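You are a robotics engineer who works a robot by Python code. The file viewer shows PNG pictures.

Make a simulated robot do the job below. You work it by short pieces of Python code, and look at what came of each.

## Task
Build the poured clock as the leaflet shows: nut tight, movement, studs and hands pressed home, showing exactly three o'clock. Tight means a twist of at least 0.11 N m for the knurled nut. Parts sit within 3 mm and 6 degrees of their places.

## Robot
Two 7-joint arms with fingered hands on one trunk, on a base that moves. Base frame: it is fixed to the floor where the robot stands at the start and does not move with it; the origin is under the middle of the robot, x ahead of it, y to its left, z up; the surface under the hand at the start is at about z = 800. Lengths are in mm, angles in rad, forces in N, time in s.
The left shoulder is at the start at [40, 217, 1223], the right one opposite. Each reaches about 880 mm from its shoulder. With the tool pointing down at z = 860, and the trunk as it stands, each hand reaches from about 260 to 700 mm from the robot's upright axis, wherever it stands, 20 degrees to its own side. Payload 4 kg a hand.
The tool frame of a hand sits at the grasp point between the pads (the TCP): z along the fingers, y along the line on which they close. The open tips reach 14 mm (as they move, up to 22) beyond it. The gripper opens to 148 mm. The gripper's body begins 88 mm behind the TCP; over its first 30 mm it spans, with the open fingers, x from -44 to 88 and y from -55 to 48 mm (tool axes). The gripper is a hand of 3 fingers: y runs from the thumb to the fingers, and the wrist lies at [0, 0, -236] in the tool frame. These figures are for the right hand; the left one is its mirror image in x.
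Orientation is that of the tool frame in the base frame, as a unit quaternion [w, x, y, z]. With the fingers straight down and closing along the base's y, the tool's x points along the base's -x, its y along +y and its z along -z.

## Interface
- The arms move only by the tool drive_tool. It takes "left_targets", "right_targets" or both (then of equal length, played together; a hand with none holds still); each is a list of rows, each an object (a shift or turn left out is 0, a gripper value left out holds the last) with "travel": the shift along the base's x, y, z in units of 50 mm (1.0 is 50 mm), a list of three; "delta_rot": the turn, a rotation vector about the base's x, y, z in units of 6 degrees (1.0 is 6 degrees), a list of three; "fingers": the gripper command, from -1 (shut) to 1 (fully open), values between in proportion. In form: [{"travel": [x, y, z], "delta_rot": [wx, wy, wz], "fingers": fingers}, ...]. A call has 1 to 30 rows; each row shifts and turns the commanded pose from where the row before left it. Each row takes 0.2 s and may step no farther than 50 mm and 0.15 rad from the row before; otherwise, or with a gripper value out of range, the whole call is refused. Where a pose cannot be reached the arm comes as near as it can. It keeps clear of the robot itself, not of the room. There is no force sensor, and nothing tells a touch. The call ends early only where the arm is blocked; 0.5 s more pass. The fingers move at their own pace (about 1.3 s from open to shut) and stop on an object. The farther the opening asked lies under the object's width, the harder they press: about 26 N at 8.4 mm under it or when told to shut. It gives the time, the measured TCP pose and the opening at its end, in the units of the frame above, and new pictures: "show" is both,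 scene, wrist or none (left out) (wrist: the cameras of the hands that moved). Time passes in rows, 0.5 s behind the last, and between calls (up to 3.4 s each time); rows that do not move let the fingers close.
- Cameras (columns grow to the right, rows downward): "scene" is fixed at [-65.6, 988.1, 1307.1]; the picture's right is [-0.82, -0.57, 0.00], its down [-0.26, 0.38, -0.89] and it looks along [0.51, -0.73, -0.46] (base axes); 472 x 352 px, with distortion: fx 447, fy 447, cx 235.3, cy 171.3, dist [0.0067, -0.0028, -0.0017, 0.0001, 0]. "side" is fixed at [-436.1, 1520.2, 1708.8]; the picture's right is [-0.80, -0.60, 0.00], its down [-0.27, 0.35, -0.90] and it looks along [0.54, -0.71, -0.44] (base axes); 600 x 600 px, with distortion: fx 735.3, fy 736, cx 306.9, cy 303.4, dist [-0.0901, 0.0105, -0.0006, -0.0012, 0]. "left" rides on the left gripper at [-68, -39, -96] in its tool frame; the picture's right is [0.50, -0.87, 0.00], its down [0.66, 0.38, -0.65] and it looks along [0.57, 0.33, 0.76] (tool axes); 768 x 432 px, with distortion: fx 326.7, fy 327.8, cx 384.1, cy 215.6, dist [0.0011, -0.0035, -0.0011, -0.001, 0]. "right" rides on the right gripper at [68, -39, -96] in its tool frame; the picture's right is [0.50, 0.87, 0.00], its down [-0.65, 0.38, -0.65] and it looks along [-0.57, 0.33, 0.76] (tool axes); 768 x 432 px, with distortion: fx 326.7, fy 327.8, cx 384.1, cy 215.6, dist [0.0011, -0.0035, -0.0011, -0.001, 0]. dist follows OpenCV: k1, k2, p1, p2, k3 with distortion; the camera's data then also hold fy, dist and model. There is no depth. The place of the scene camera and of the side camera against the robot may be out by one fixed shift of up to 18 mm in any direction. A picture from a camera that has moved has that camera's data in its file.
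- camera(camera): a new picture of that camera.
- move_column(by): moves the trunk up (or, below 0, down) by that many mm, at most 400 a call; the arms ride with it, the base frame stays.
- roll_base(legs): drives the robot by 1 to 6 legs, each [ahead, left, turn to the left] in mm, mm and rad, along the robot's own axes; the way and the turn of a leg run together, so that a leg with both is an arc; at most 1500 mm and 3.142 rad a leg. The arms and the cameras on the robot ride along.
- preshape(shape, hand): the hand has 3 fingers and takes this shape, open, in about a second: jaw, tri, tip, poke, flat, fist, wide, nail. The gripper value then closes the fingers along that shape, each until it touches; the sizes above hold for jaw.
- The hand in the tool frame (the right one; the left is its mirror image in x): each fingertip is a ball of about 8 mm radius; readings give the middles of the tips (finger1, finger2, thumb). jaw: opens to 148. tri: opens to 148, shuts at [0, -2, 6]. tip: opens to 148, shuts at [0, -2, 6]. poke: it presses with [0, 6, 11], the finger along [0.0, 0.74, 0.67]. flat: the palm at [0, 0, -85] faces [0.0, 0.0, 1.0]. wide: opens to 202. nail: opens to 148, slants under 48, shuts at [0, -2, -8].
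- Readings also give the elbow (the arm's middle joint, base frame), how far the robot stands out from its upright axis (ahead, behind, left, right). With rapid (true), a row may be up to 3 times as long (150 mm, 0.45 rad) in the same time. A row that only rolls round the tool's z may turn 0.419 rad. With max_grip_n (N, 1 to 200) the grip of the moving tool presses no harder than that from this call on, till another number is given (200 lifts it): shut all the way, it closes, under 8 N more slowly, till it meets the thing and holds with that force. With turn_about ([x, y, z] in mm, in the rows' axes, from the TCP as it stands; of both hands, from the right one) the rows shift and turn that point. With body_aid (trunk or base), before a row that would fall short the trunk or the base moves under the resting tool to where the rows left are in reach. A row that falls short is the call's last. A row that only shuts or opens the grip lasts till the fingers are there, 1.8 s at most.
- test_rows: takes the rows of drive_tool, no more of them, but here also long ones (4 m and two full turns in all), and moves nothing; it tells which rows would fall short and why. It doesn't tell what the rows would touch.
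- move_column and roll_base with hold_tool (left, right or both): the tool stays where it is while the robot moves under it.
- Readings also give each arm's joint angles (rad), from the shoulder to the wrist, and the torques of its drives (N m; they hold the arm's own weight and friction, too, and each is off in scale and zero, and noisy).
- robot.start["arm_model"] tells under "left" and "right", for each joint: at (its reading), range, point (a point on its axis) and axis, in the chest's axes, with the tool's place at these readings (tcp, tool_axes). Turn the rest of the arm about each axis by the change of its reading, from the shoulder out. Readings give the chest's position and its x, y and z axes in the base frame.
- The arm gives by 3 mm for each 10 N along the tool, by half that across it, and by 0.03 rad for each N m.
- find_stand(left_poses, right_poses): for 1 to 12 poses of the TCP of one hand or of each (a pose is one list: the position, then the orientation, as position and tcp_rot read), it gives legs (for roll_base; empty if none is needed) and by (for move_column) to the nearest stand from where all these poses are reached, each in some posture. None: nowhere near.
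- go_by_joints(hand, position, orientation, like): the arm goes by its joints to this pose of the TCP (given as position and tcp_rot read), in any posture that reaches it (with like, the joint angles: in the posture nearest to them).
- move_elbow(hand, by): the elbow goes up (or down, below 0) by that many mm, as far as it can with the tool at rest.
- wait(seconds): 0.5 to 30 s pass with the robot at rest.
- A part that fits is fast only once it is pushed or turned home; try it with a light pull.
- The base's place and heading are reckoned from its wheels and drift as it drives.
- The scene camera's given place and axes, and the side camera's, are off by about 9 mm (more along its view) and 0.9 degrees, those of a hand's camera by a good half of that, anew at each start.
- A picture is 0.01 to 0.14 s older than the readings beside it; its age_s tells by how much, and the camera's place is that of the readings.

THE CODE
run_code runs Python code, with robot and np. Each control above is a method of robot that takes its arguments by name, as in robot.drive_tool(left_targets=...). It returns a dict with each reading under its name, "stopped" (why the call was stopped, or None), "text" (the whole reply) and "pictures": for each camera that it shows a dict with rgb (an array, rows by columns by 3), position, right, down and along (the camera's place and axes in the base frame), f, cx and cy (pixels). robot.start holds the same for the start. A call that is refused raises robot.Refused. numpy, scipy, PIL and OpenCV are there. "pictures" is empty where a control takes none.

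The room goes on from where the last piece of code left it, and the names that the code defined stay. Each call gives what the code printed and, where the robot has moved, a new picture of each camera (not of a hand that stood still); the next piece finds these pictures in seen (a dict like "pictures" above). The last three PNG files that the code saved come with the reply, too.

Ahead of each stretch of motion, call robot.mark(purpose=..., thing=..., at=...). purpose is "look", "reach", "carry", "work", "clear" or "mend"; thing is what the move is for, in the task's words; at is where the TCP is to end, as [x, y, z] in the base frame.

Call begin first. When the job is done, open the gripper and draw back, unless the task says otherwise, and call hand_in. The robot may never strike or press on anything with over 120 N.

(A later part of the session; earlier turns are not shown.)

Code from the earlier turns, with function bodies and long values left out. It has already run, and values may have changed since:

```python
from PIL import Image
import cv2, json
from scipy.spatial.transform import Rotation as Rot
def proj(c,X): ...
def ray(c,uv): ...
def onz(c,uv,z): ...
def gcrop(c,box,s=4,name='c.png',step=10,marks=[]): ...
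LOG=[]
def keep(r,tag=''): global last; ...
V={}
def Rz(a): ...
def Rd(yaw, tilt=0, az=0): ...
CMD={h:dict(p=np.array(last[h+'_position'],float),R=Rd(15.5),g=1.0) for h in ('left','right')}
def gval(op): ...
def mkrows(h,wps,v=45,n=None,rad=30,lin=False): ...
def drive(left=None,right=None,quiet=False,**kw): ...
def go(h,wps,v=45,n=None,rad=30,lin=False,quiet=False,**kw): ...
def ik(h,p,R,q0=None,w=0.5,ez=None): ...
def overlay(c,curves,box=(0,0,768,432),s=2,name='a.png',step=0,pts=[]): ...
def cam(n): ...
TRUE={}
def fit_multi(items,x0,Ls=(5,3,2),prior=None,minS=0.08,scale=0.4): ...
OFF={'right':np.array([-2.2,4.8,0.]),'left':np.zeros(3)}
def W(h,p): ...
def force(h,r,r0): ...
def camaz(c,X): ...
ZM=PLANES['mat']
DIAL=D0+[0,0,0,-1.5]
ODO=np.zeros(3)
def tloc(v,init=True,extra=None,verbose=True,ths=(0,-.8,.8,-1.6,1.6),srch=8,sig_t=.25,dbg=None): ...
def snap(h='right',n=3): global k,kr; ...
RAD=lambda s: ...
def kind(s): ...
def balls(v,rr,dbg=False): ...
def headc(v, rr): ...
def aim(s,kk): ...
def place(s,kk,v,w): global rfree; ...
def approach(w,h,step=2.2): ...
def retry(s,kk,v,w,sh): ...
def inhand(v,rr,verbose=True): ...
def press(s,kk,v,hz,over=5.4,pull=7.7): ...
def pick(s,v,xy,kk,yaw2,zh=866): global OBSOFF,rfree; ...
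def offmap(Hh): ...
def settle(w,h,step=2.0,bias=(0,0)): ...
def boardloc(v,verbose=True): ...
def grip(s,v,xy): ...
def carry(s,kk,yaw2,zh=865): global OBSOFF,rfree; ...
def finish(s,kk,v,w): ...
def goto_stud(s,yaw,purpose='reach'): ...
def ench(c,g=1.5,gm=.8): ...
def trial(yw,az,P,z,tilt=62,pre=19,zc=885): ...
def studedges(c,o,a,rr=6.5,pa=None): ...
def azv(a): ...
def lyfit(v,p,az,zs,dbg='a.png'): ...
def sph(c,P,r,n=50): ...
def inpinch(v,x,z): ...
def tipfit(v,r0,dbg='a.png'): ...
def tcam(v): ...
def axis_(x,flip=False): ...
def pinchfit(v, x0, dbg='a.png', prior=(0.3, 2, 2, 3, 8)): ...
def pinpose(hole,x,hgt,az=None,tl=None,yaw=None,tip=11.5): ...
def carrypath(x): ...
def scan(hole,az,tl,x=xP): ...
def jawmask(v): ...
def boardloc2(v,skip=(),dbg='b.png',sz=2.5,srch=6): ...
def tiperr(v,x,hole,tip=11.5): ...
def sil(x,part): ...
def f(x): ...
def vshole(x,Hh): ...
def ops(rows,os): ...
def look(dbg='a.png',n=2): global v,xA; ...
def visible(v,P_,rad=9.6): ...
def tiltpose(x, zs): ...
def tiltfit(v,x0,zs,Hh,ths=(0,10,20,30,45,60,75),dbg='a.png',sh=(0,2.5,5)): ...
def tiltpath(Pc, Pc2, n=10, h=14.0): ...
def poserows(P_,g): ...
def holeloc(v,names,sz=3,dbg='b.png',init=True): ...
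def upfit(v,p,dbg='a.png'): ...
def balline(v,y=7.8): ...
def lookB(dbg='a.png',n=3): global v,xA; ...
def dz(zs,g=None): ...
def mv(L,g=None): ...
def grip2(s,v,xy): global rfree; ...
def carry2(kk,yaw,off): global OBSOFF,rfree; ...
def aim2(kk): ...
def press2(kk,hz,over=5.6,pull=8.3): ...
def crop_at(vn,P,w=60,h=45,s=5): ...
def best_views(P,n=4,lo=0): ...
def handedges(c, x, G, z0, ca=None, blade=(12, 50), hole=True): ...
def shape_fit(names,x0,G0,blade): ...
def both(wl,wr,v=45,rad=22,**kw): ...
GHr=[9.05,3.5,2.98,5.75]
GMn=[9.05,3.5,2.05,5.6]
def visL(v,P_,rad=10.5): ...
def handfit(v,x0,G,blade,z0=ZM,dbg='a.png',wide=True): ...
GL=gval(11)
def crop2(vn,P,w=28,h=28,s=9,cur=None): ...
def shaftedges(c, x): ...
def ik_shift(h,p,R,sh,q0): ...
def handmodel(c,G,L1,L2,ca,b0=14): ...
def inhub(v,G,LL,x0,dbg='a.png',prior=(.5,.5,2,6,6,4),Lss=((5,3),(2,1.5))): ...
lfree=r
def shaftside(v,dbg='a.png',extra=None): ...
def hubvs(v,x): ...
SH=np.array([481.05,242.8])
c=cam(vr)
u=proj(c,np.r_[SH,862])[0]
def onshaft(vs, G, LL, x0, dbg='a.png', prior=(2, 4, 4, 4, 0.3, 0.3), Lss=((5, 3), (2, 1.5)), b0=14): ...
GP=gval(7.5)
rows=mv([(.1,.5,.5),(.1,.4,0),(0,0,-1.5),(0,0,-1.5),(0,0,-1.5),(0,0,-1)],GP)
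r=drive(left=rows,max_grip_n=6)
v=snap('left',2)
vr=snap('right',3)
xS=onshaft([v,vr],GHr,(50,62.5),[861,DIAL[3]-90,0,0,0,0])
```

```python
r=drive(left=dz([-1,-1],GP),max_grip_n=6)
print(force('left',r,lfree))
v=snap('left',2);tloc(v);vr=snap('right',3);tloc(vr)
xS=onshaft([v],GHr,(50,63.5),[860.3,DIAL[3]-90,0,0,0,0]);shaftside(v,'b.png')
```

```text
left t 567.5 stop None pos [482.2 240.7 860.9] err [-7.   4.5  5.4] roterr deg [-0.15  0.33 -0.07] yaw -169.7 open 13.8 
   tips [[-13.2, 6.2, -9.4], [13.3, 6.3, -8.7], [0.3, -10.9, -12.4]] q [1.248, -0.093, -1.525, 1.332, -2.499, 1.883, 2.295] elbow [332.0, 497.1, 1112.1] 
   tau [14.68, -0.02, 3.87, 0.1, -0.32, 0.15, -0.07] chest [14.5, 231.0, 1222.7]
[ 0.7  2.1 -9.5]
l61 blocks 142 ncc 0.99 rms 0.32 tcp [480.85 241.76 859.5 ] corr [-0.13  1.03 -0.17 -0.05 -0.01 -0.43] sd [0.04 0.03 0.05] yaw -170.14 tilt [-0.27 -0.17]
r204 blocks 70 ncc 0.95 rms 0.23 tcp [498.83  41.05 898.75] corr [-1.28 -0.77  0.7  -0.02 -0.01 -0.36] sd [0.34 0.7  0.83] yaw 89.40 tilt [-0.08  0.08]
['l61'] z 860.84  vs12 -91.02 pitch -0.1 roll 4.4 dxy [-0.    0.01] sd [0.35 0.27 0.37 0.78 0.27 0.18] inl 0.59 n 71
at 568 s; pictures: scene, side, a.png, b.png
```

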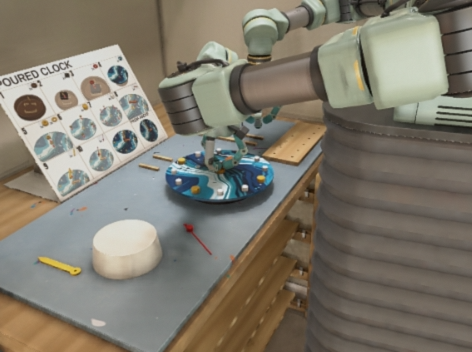

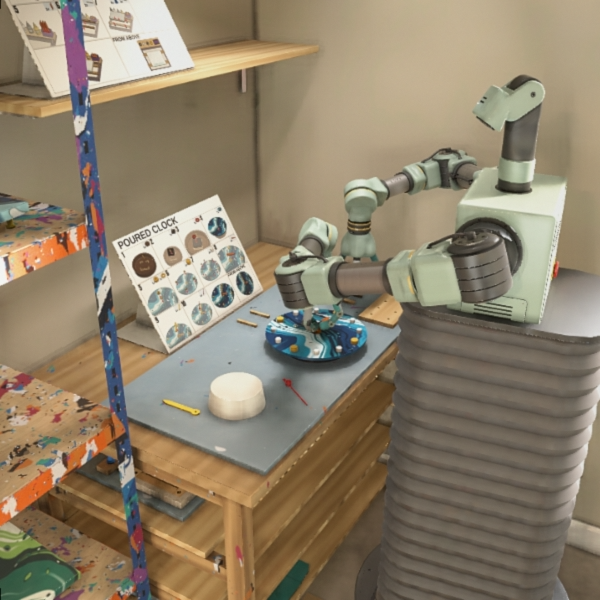

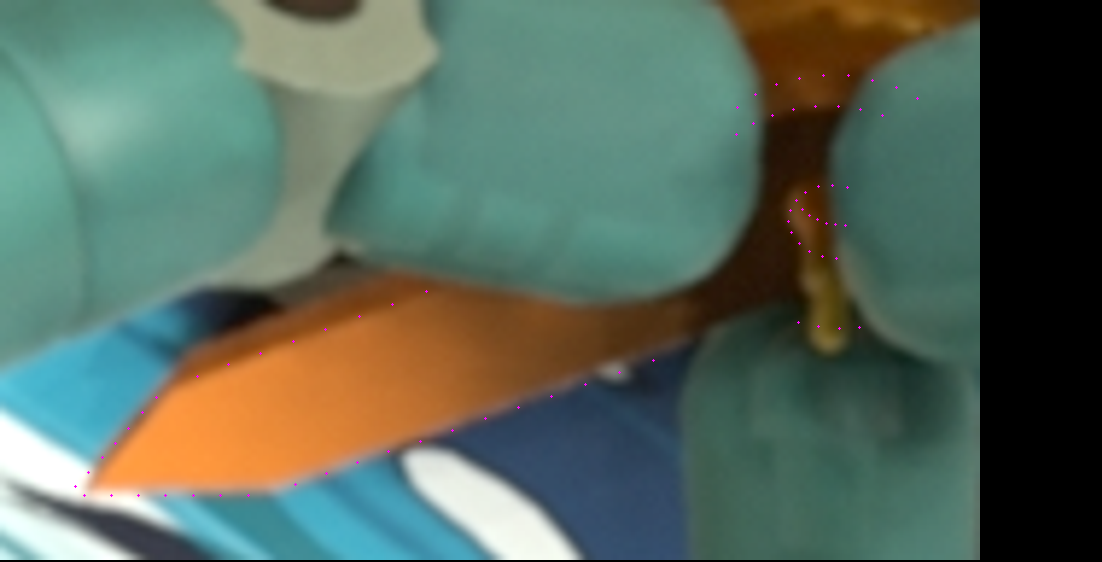

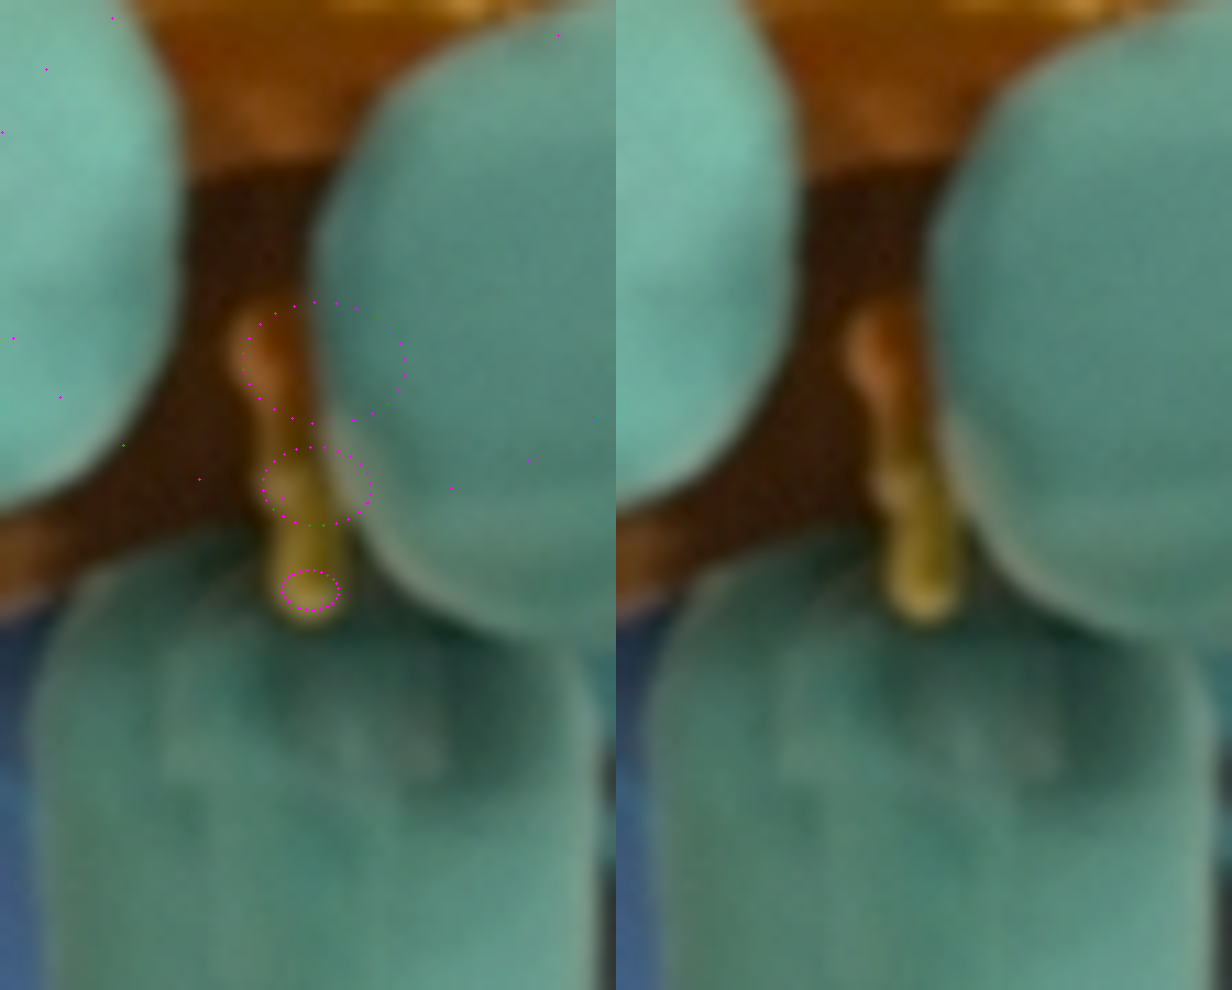

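```python
rows=ops(mv([(0,0,2),(0,0,2.5),(0,0,.5),(0,0,0),(0,0,-1)],GP),[7.5,7.5,16,25,25])
r=drive(left=rows,max_grip_n=6)
print(force('left',r,lfree))
v=snap('left',3);tloc(v);vr=snap('right',3);tloc(vr)
xS=onshaft([v],GHr,(50,63.5),[860.3,DIAL[3]-90,0,0,0,0]);shaftside(v,'b.png')
```

```text
left t 569.3 stop None pos [482.5 241.3 860.6] err [-6.7  5.1  1.1] roterr deg [-0.15  0.33 -0.07] yaw -169.7 open 25.3 
   tips [[-17.4, 10.7, -7.6], [18.2, 10.1, -7.8], [-0.5, -21.8, -8.7]] q [1.25, -0.089, -1.525, 1.335, -2.498, 1.885, 2.295] elbow [333.3, 497.0, 1109.3] 
   tau [17.39, -2.21, 6.31, 1.42, -0.01, -0.16, -0.02] chest [14.5, 232.1, 1222.7]
[ 0.7 -0.8 -2.5]
l62 blocks 144 ncc 0.99 rms 0.31 tcp [481.03 243.07 859.95] corr [-0.68  1.77 -0.35 -0.09  0.05 -0.4 ] sd [0.04 0.03 0.05] yaw -170.08 tilt [-0.36 -0.22]
r205 blocks 67 ncc 0.95 rms 0.23 tcp [499.12  41.16 899.08] corr [-1.18 -0.85  1.03 -0.02  0.01 -0.34] sd [0.34 0.73 0.88] yaw 89.42 tilt [-0.11 -0.01]
['l62'] z 860.53  vs12 -90.95 pitch -0.7 roll 4.5 dxy [-0.14 -0.04] sd [0.34 0.22 0.38 0.78 0.28 0.14] inl 0.66 n 105
at 569 s; pictures: scene, left, side, a.png, b.png
```

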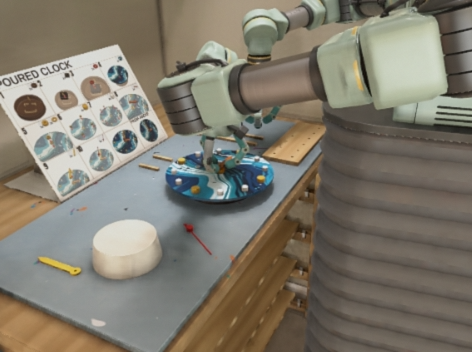

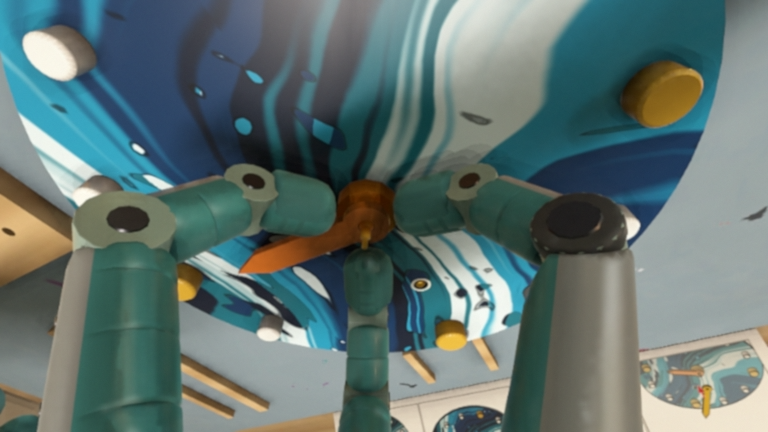

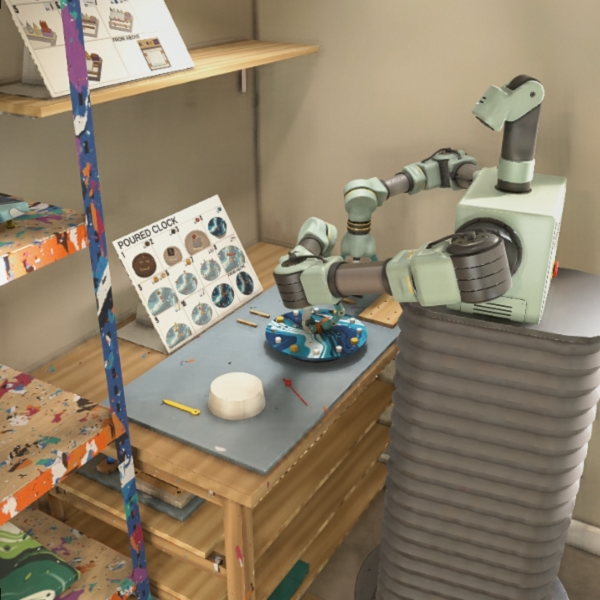

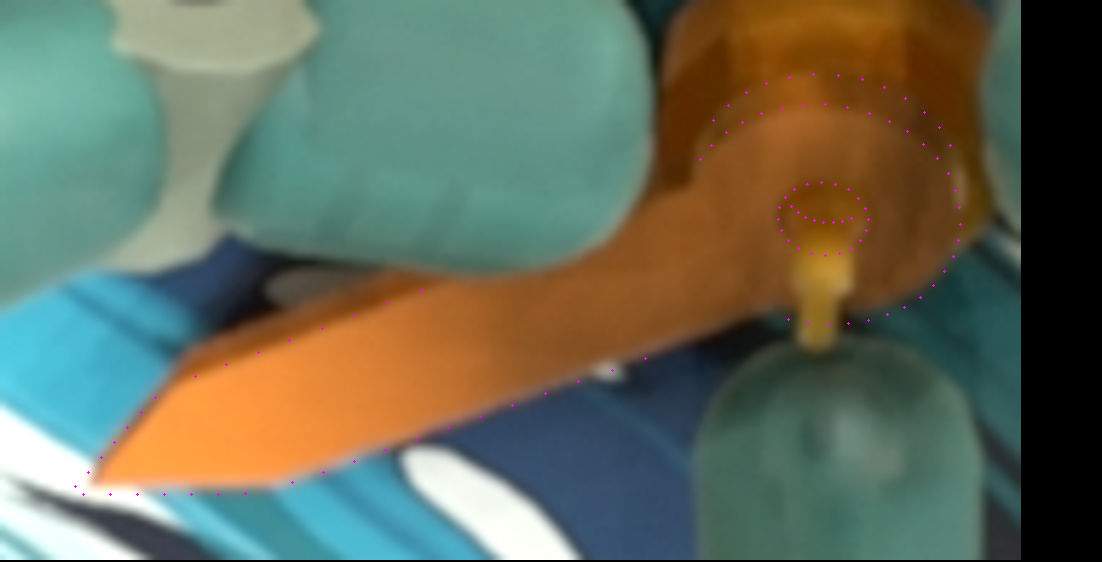

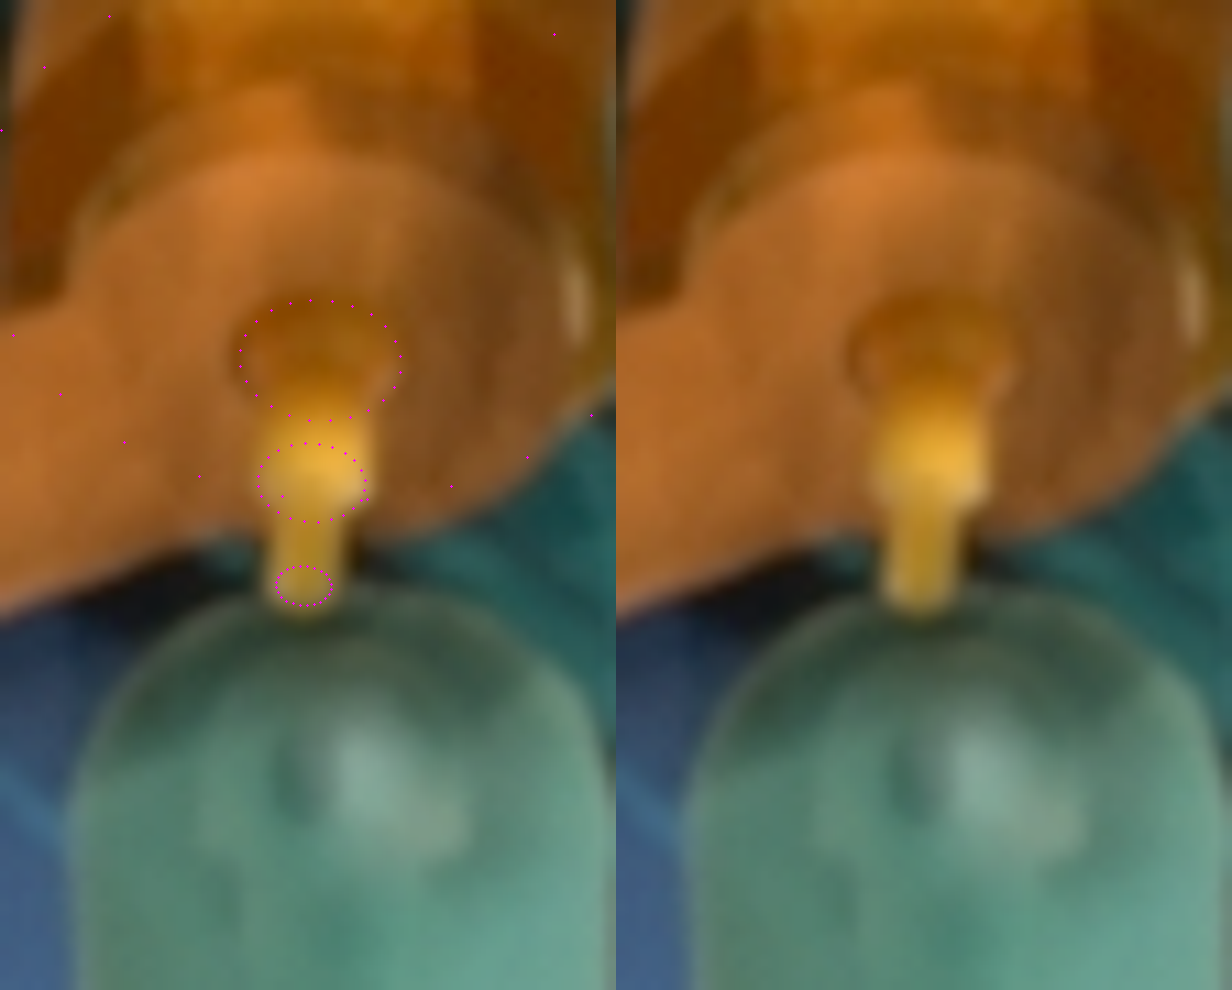

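```python
for LL in ((50,62),(50,63.5)):
  for z0 in (859.5,860.2):
    xS=onshaft([v],GHr,LL,[z0,DIAL[3]-90,0,0,0,0],prior=(2,4,.3,.1,.2,.2),Lss=((3,2),(1.5,)))
xS2=onshaft([vr],GHr,(50,62),[xS[0],DIAL[3]-90,0,0,0,0],prior=(1,4,.3,.1,1,1),Lss=((3,2),(1.5,)),dbg='b.png')
```

```text
['l62'] z 861.52  vs12 -90.96 pitch -0.5 roll 0.1 dxy [-0.89  0.22] sd [0.35 0.21 0.31 0.1  0.27 0.14] inl 0.72 n 106
['l62'] z 861.46  vs12 -90.97 pitch -0.5 roll 0.1 dxy [-0.86  0.21] sd [0.35 0.21 0.31 0.1  0.28 0.14] inl 0.74 n 106
['l62'] z 861.54  vs12 -90.60 pitch -0.2 roll 0.1 dxy [-0.98  0.29] sd [0.35 0.2  0.28 0.1  0.27 0.14] inl 0.75 n 106
['l62'] z 860.53  vs12 -90.85 pitch -0.5 roll 4.0 dxy [-0.19 -0.02] sd [0.27 0.19 0.25 0.1  0.21 0.11] inl 0.66 n 105
['r205'] z 860.12  vs12 -89.91 pitch 1.2 roll -0.0 dxy [-0.13 -0.23] sd [0.44 0.24 0.2  0.1  0.25 0.83] inl 0.73 n 99
at 569 s; pictures: a.png, b.png
```

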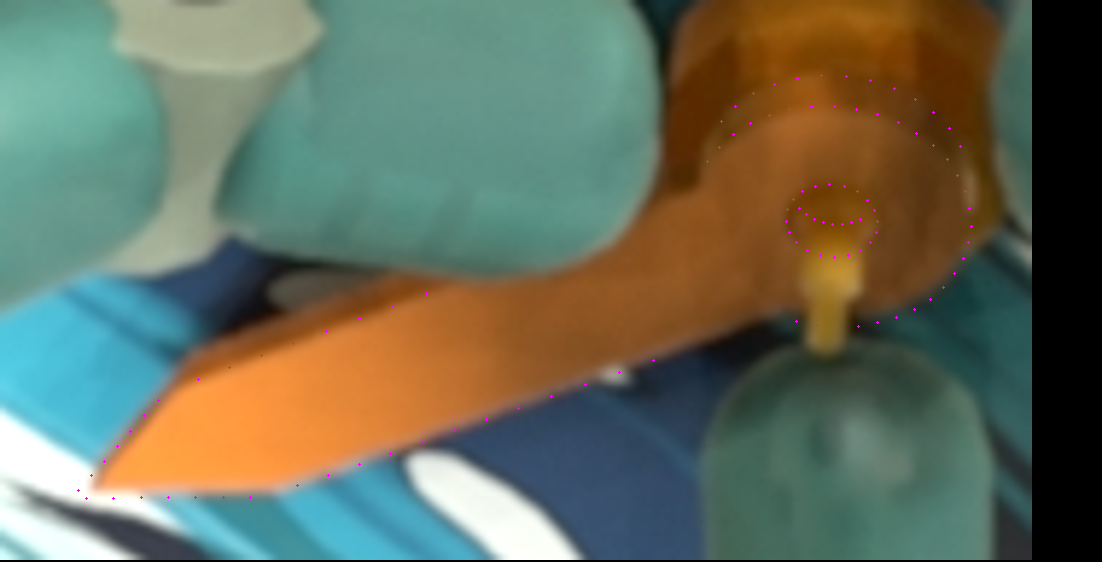

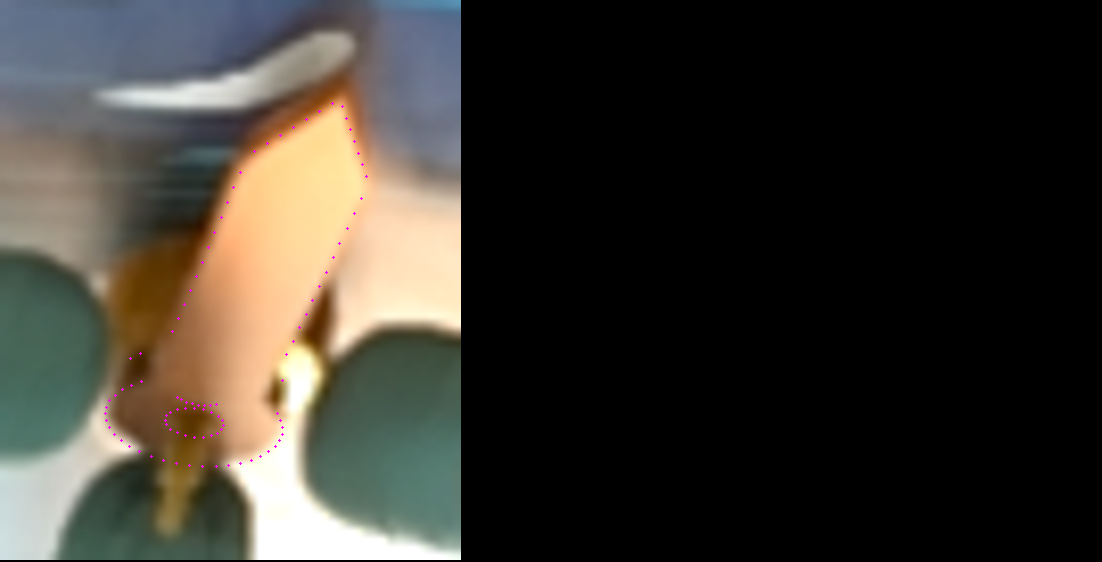

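```python
rows=ops(mv([(0,-.2,-1.5),(0,0,0),(0,0,0),(0,0,0),(0,0,0)],GP),[25,20.5,11,11,11])
r1=drive(left=rows,max_grip_n=6);print(force('left',r1,lfree))
v1=snap('left',2);tloc(v1)
r=drive(left=dz([1.2,1.2,1.2],GL),max_grip_n=6);print(force('left',r,lfree),force('left',r,r1))
v=snap('left',2);tloc(v)
Image.fromarray(np.hstack([crop_at(v1,np.r_[SH,863.5],130,70,3),crop_at(v,np.r_[SH,863.5],130,70,3)])).save('c.png')
for q in (v1,v): onshaft([q],GHr,(50,62.5),[860.3,DIAL[3]-90.5,0,0,0,0],prior=(2,4,1,.1,.1,.1),Lss=((3,1.5),))
```

```text
left t 570.9 stop None pos [480.5 241.6 858.9] err [-8.7  5.6  0.9] roterr deg [-0.15  0.33 -0.07] yaw -169.7 open 15.0 
   tips [[-12.9, 6.8, -8.9], [13.2, 6.3, -7.8], [-0.3, -14.1, -8.2]] q [1.248, -0.089, -1.525, 1.333, -2.499, 1.883, 2.297] elbow [333.4, 497.1, 1107.0] 
   tau [17.38, -1.66, 6.05, 1.66, 0.21, 0.1, -0.08] chest [14.5, 232.1, 1222.7]
[-0.6 -0.1 -2.1]
l63 blocks 144 ncc 0.99 rms 0.31 tcp [480.76 242.88 858.55] corr [ 0.87  0.55  0.21 -0.03  0.07 -0.42] sd [0.04 0.03 0.05] yaw -170.09 tilt [-0.36 -0.22]
left t 572.1 stop None pos [481.1 243.2 861.2] err [-8.1  7.2 -0.4] roterr deg [-0.15  0.33 -0.07] yaw -169.7 open 13.8 
   tips [[-12.8, 7.1, -8.0], [13.2, 6.3, -7.8], [-0.3, -14.1, -8.2]] q [1.251, -0.089, -1.525, 1.339, -2.498, 1.887, 2.297] elbow [332.4, 497.8, 1109.9] 
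   tau [18.68, -2.28, 7.06, 2.12, 0.22, 0.09, -0.06] chest [14.9, 232.1, 1222.7]
[-0.6 -0.4  1.4] [-0.  -0.3  3.5]
l64 blocks 145 ncc 0.99 rms 0.30 tcp [480.59 243.2  860.2 ] corr [-0.02  0.56 -0.34  0.02  0.07 -0.4 ] sd [0.04 0.03 0.05] yaw -170.08 tilt [-0.4  -0.18]
['l63'] z 859.85  vs12 -91.89 pitch -1.9 roll 0.0 dxy [-0.01  0.02] sd [0.16 0.19 0.31 0.1  0.1  0.07] inl 0.52 n 86
['l64'] z 859.94  vs12 -91.72 pitch -2.1 roll 0.0 dxy [-0.05 -0.02] sd [0.19 0.21 0.31 0.11 0.13 0.08] inl 0.64 n 80
at 572 s; pictures: scene, left, side, c.png, a.png
```

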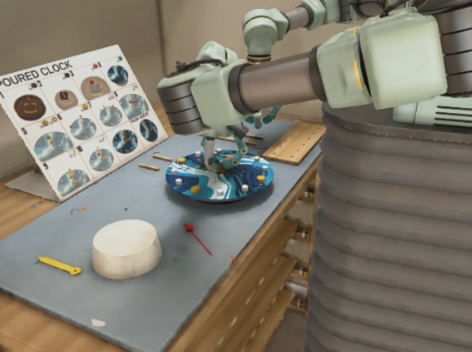

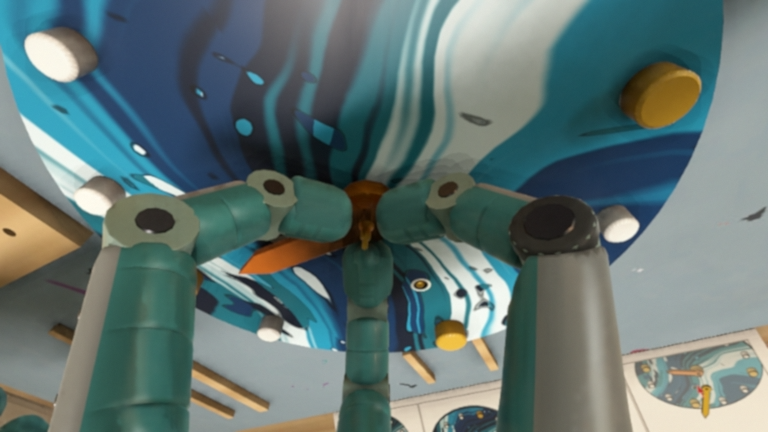

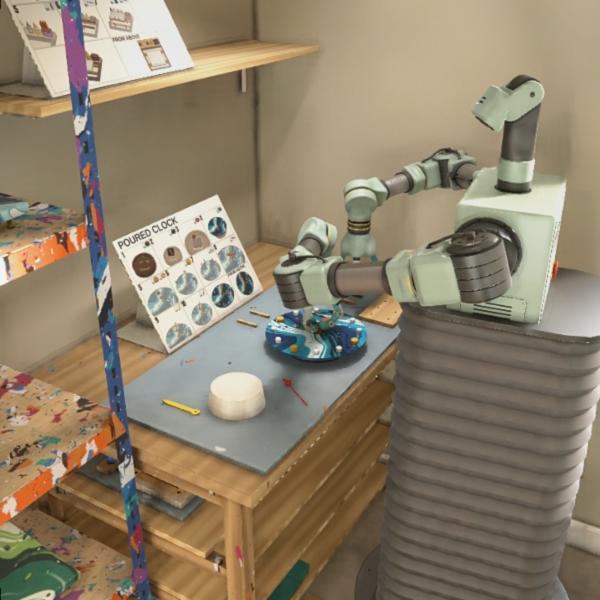

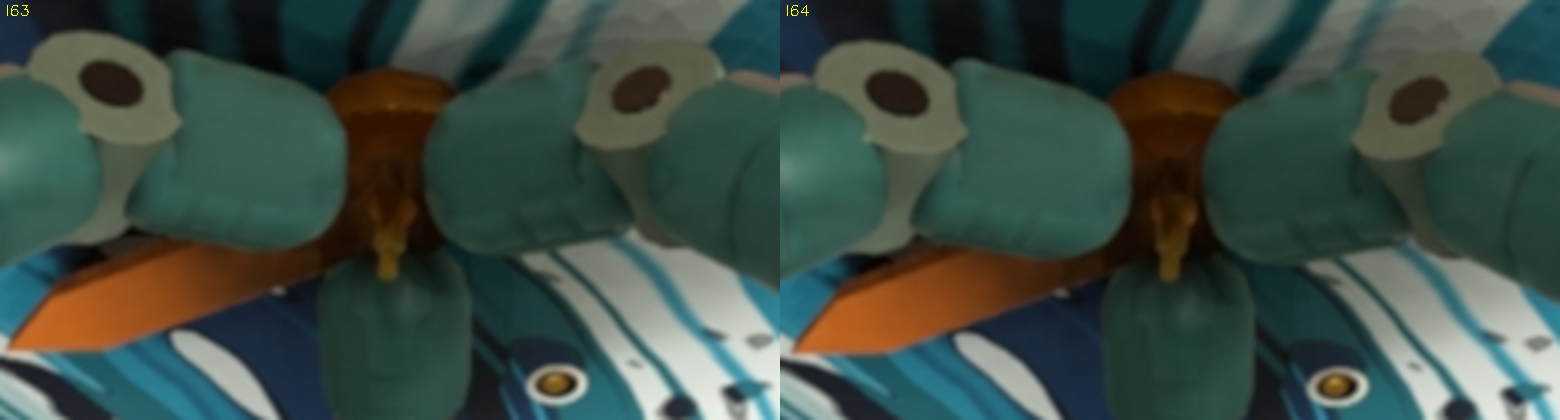

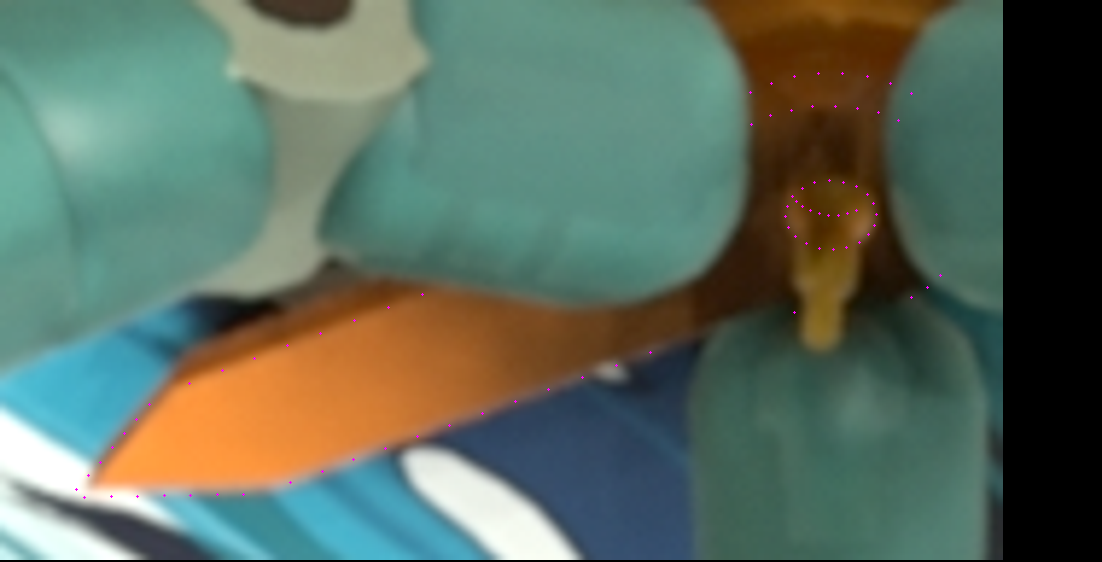

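```python
OFF['left']=np.array([-8.,7.,-.3])
G31=gval(31)
MH=np.array([507.5,632.8])
p0=CMD['left']['p'].copy()
wps=[(p0+[0,0,30],Rd(190.4),G31),(W('left',[495,430,915]),Rd(172),G31),(W('left',[*MH,905]),Rd(158),G31),(W('left',[*MH,ZM+52]),Rd(158),G31)]
rows,poses=mkrows('left',wps,48,None,30)
rows=ops(mv([(0,0,0),(0,0,1)],GL),[19,26])+rows
print(len(rows),robot.test_rows(left_targets=rows)['text'])
print(np.array([q[0] for q in poses]).round(0).tolist())
```

```text
14 every row is in reach
left fingertips at the last pose, as now bent (base frame): [[493.0, 630.0, 873.0], [517.0, 620.0, 873.0], [513.0, 645.0, 874.0]]
[[489.0, 236.0, 879.0], [491.0, 259.0, 895.0], [494.0, 303.0, 900.0], [497.0, 347.0, 906.0], [501.0, 392.0, 911.0], [504.0, 436.0, 914.0], [507.0, 480.0, 912.0], [509.0, 525.0, 910.0], [512.0, 569.0, 908.0], [515.0, 613.0, 905.0], [516.0, 626.0, 882.0], [516.0, 626.0, 864.0]]
at 572 s; pictures: scene, side
```

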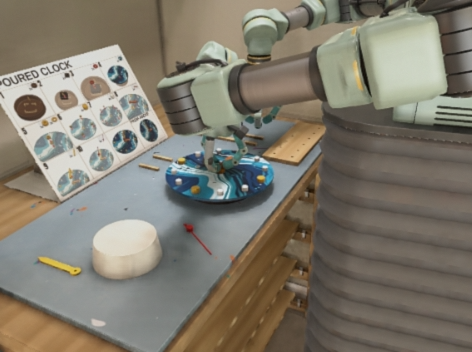

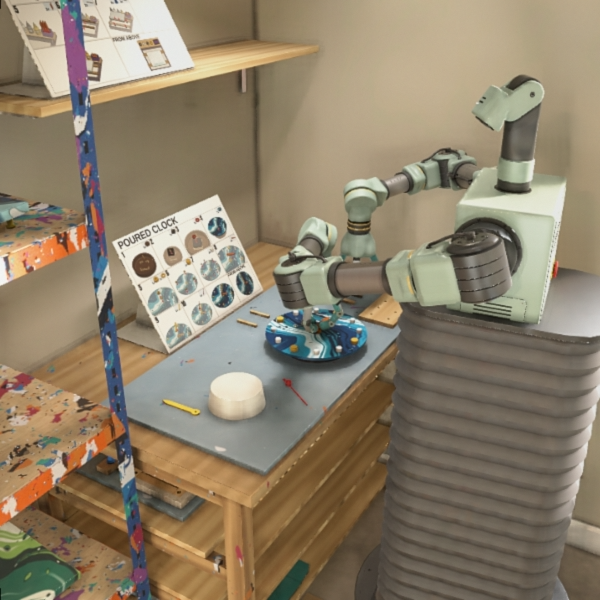

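```python
cs=seen['side'] if 'side' in seen else None
print(cs.keys())
c=dict(cs);c.setdefault('dist',[-0.0901,0.0105,-0.0006,-0.0012,0]);c.setdefault('fy',736)
for uv in ((235,505),(262,472),(100,392)): print(uv,onz(c,np.array(uv,float),805).round(0))
d=ray(c,np.array([115.,400]))[0];o=np.array(c['position'])
for t in (1000,1150,1300,1450): print(t,(o+d*t).round(0))
```

```text
dict_keys(['position', 'right', 'down', 'along', 'f', 'cx', 'cy', 'fy', 'dist', 'model', 'age_s', 'rgb'])
(235, 505) [280. 790. 805.]
(262, 472) [301. 690. 805.]
(100, 392) [769. 701. 805.]
1000 [ 251. 1032. 1170.]
1150 [ 354.  959. 1090.]
1300 [ 457.  886. 1009.]
1450 [560. 812. 928.]
at 572 s; pictures: none, as the robot has not moved
```

```python
q=np.array(last['left_joint angles'])
for p_,R_,g_ in poses[::2]+[(W('left',[*MH,ZM]),Rd(158),0)]:
    q,e_,el=ik('left',p_,R_,q);print(p_.round(0),q.round(2),round(e_,2),el.round(0))
E=np.array([l[1]['left_elbow'] if isinstance(l,tuple) else l['left_elbow'] for l in LOG if 'left_elbow' in (l[1] if isinstance(l,tuple) else l)]);print(E[:,1].max(),E[E[:,1].argmax()])
```

```text
[489. 236. 879.] [ 1.29 -0.11 -1.51  1.29 -2.48  1.9   2.27] 0.0 [ 343.  474. 1126.]
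[494. 303. 900.] [ 1.34  0.05 -1.51  1.42 -2.42  1.9   2.11] 0.0 [ 338.  535. 1144.]
[501. 392. 911.] [ 1.38  0.25 -1.52  1.48 -2.34  1.87  1.85] 0.0 [ 318.  603. 1161.]
[507. 480. 912.] [ 1.4   0.41 -1.54  1.47 -2.28  1.82  1.58] 0.0 [ 290.  655. 1171.]
[512. 569. 908.] [ 1.41  0.53 -1.56  1.36 -2.22  1.76  1.27] 0.0 [ 263.  691. 1178.]
[516. 626. 882.] [ 1.38  0.57 -1.57  1.22 -2.19  1.68  1.06] 0.0 [ 251.  701. 1167.]
[516. 626. 812.] [ 1.25  0.52 -1.56  1.1  -2.2   1.56  1.06] 0.0 [ 253.  685. 1125.]
839.3 [ 214.8  839.3 1287.2]
at 572 s; pictures: none, as the robot has not moved
```

```python
robot.mark(purpose='clear',thing='hour hand',at=(p0+[0,0,40]).round(1).tolist())
rows0=ops(mv([(0,0,0),(0,0,1)],GL),[19,27])
pc=CMD['left']['p'].copy();gc=CMD['left']['g'];CMD['left']['p']=pc+[0,0,1];CMD['left']['g']=gval(27)
wps=[(pc+[0,0,42],Rd(190.4),G31),(W('left',[495,430,915]),Rd(172),G31),(W('left',[*MH,905]),Rd(158),G31),(W('left',[*MH,ZM+50]),Rd(158),G31)]
rows,poses=mkrows('left',wps,46,None,30);CMD['left']['p']=pc;CMD['left']['g']=gc
robot.mark(purpose='reach',thing='minute hand',at=[*MH,ZM])
r=drive(left=rows0+rows,max_grip_n=6)
v=snap('left',4)
Image.fromarray(V[v]['rgb']).resize((1536,864),Image.BICUBIC).save('b.png')
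print(TRUE[v][0],ODO)
xM=handfit(v,[*MH,8],GMn,(12,70))
```

```text
left t 576.6 stop None pos [509.7 631.8 862.3] err [-5.8  6.   0.2] roterr deg [ 0.09  0.45 -0.26] yaw 157.7 open 29.8 
   tips [[-19.9, 12.1, -8.5], [19.5, 10.7, -7.6], [-0.7, -23.6, -7.5]] q [1.361, 0.59, -1.604, 1.241, -2.171, 1.637, 1.087] elbow [241.1, 719.5, 1154.9] 
   tau [18.83, 1.04, 6.44, 0.27, 0.09, -0.13, -0.1] chest [14.4, 233.2, 1221.9]
[508.98261483 632.4433692  861.94680029] [0. 0. 0.]
l65 hub [505.9  633.21  11.49] inl 0.90 n 70 tcp [508.98 632.44 861.95] tcp-hub [ 3.08 -0.76 50.15]
at 577 s; pictures: scene, left, side, b.png, a.png
```

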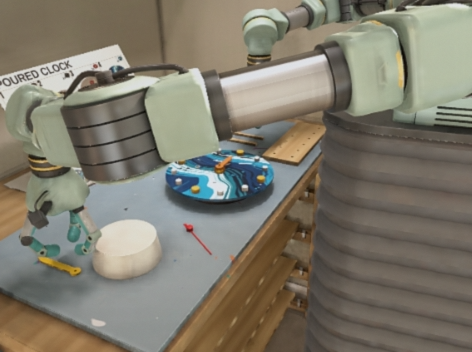

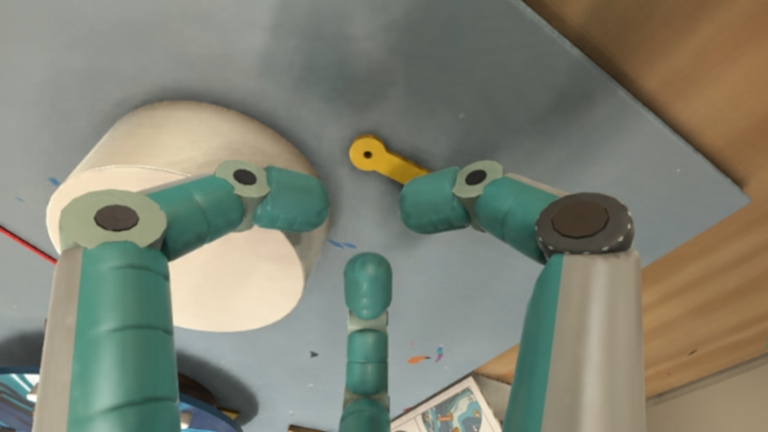

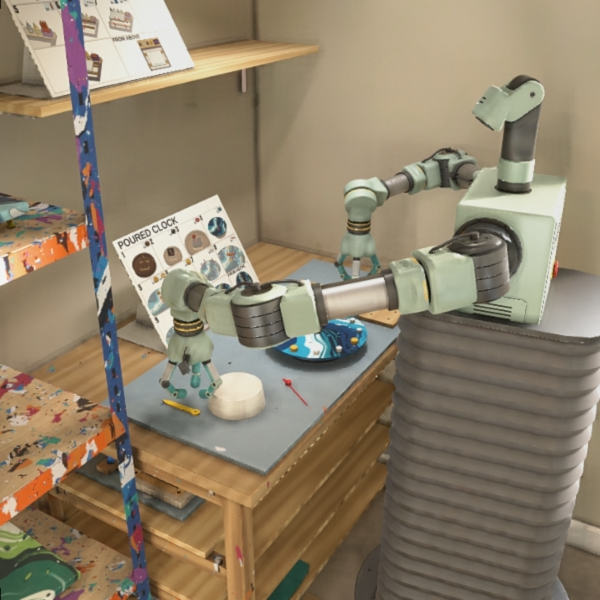

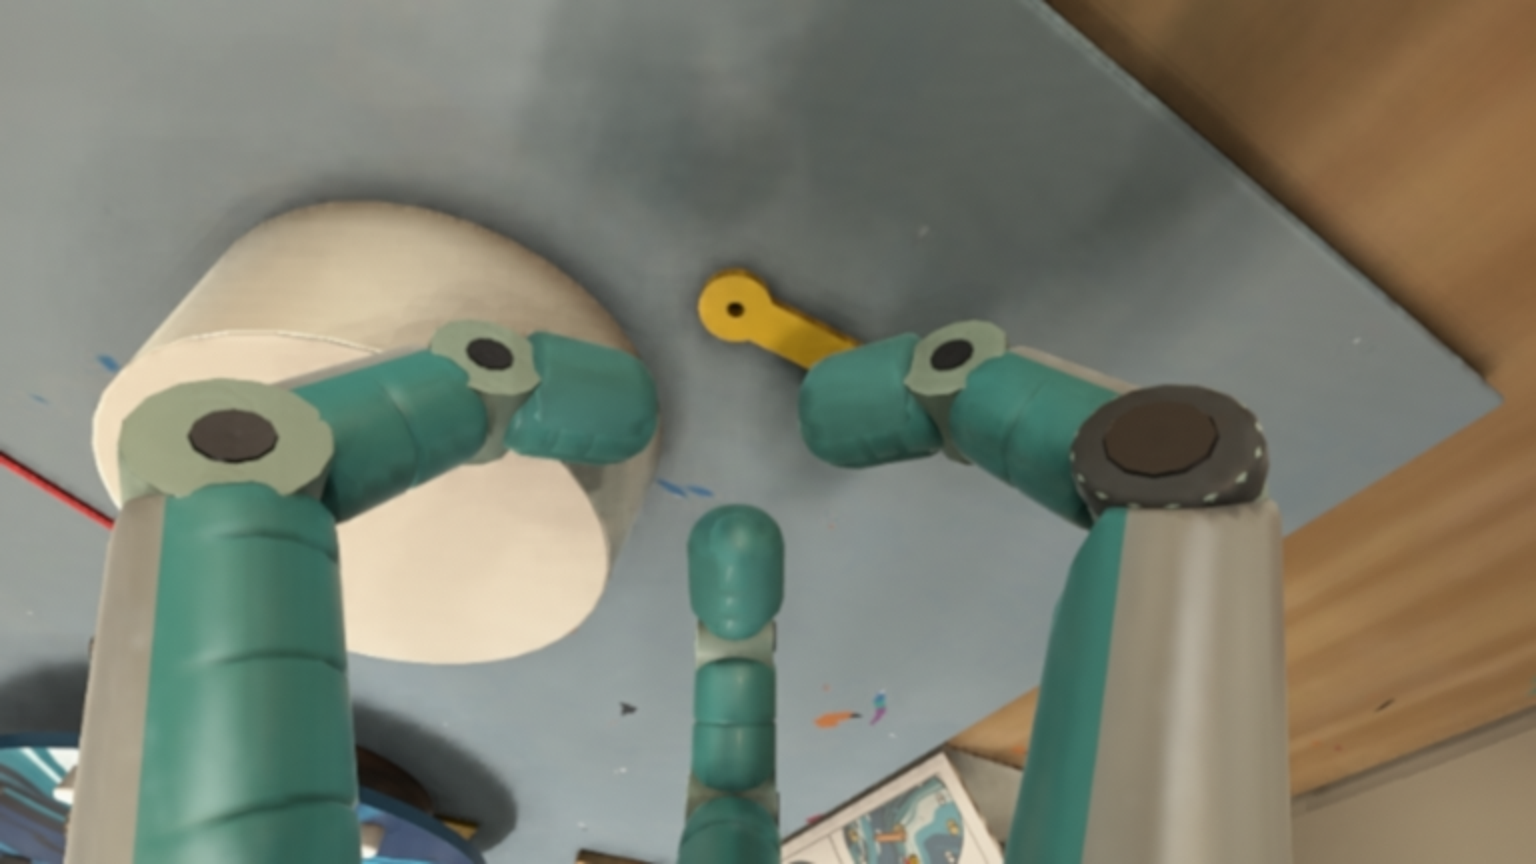

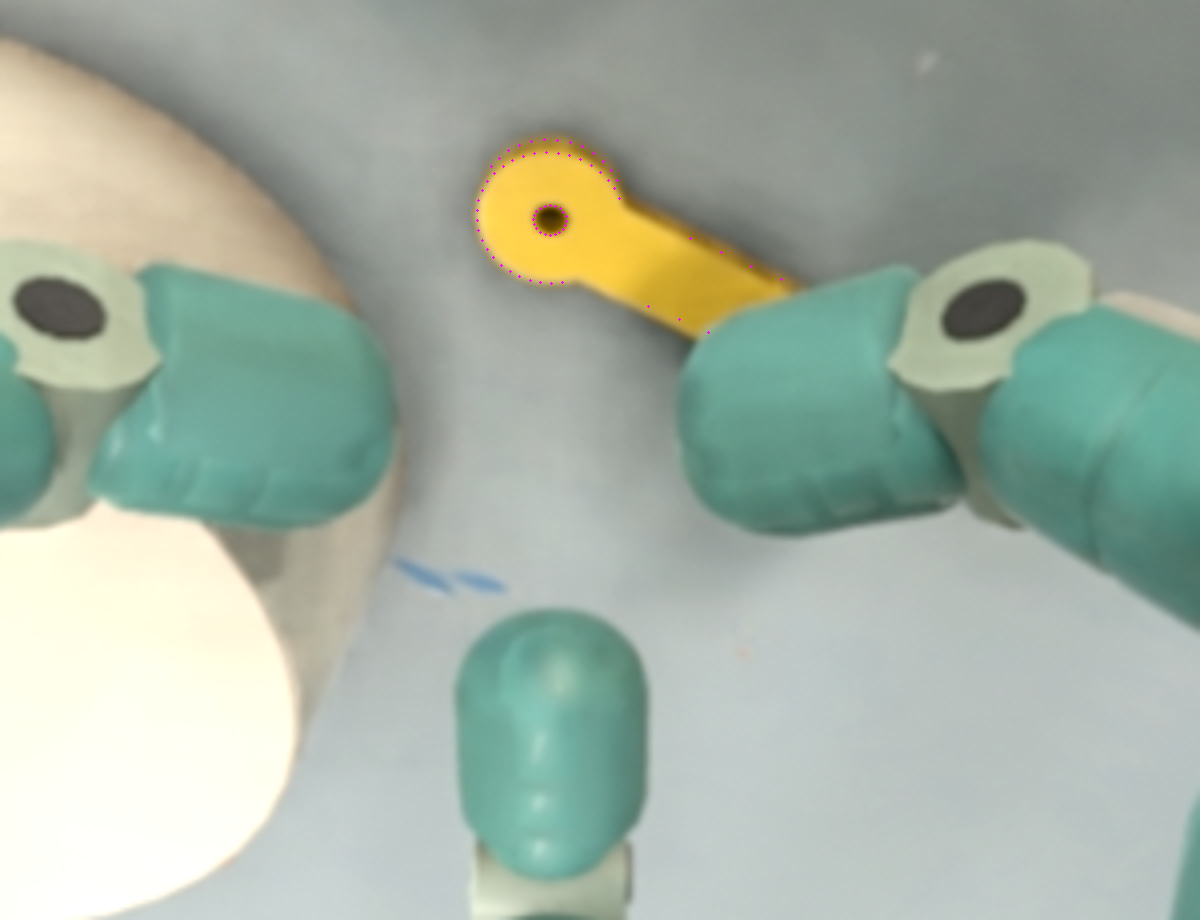

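```python
print(CMD['left']['p'], last['time'] if 'time' in last else '')
c=cam(v)
foot=np.array([(290,206),(345,201),(410,207),(480,232),(545,265),(600,312)])/2
top=np.array([(140,352),(210,333),(300,333),(380,350),(600,520),(608,570),(580,620),(520,655),(440,662),(96,430),(105,385)])/2
def circ(P):
    A=np.c_[2*P[:,:2],np.ones(len(P))];s=np.linalg.lstsq(A,(P[:,:2]**2).sum(1),rcond=None)[0];return s[:2].round(1),np.sqrt(s[2]+s[:2]@s[:2]).round(1)
Pf=onz(c,foot,ZM);Pt=onz(c,top,857)
print('foot',circ(Pf),'top',circ(Pt))
ct=circ(Pt)[0];print(np.linalg.norm(Pf[:,:2]-ct,axis=1).round(1))
for yaw in (154,158,161,164):
    out=[]
    for a in (yaw+30,yaw+150):
        for r_,z_ in ((23,8),(38,12),(52,16),(66,44)):
            P_=xM[:2]+r_*azv(a)[:2];rt=60.5+(circ(Pt)[1]-60.5)*max(z_-10,0)/45
            out.append(round(np.linalg.norm(P_-ct)-rt-11,1))
    print(yaw,out)
```

```text
[515.5 625.8 862.1] 
foot (array([461.2, 547.6]), np.float64(65.1)) top (array([461.9, 552.7]), np.float64(55.0))
[62.5 61.6 61.1 59.9 60.2 60. ]
154 [np.float64(10.2), np.float64(6.8), np.float64(6.5), np.float64(11.6), np.float64(12.2), np.float64(10.3), np.float64(11.3), np.float64(17.6)]
158 [np.float64(8.7), np.float64(4.2), np.float64(2.9), np.float64(7.1), np.float64(13.8), np.float64(13.0), np.float64(14.9), np.float64(22.0)]
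161 [np.float64(7.6), np.float64(2.3), np.float64(0.2), np.float64(3.7), np.float64(15.0), np.float64(15.0), np.float64(17.6), np.float64(25.2)]
164 [np.float64(6.5), np.float64(0.4), np.float64(-2.5), np.float64(0.2), np.float64(16.2), np.float64(17.0), np.float64(20.2), np.float64(28.4)]
at 577 s; pictures: none, as the robot has not moved
```

```python
robot.mark(purpose='reach',thing='minute hand',at=[*xM[:2].round(1),ZM])
d=np.r_[xM[:2],ZM+9]-TRUE[v][0]
pc=CMD['left']['p'].copy()
r=go('left',[(pc+[d[0],d[1],-18],Rd(156),G31),(pc+d,Rd(156),G31)],v=14,rad=8,max_grip_n=6)
lfree2=r
v0=v;v=snap('left',4)
xM=handfit(v,xM,GMn,(12,80))
```

```text
left t 577.9 stop None pos [504.9 632.6 819.6] err [-7.5  6.  -1.4] roterr deg [-0.29  0.3  -0.37] yaw 155.6 open 29.8 
   tips [[-19.9, 12.1, -8.5], [19.5, 10.7, -7.6], [-0.7, -23.6, -7.5]] q [1.286, 0.574, -1.599, 1.196, -2.175, 1.557, 1.059] elbow [240.5, 714.2, 1129.4] 
   tau [19.0, 1.34, 6.45, 0.49, -0.05, -0.17, -0.01] chest [14.4, 233.2, 1221.9]
l66 hub [505.79 633.48   8.74] inl 0.82 n 83 tcp [504.69 632.74 820.21] tcp-hub [-1.1  -0.74  8.41]
at 578 s; pictures: scene, left, side, a.png
```

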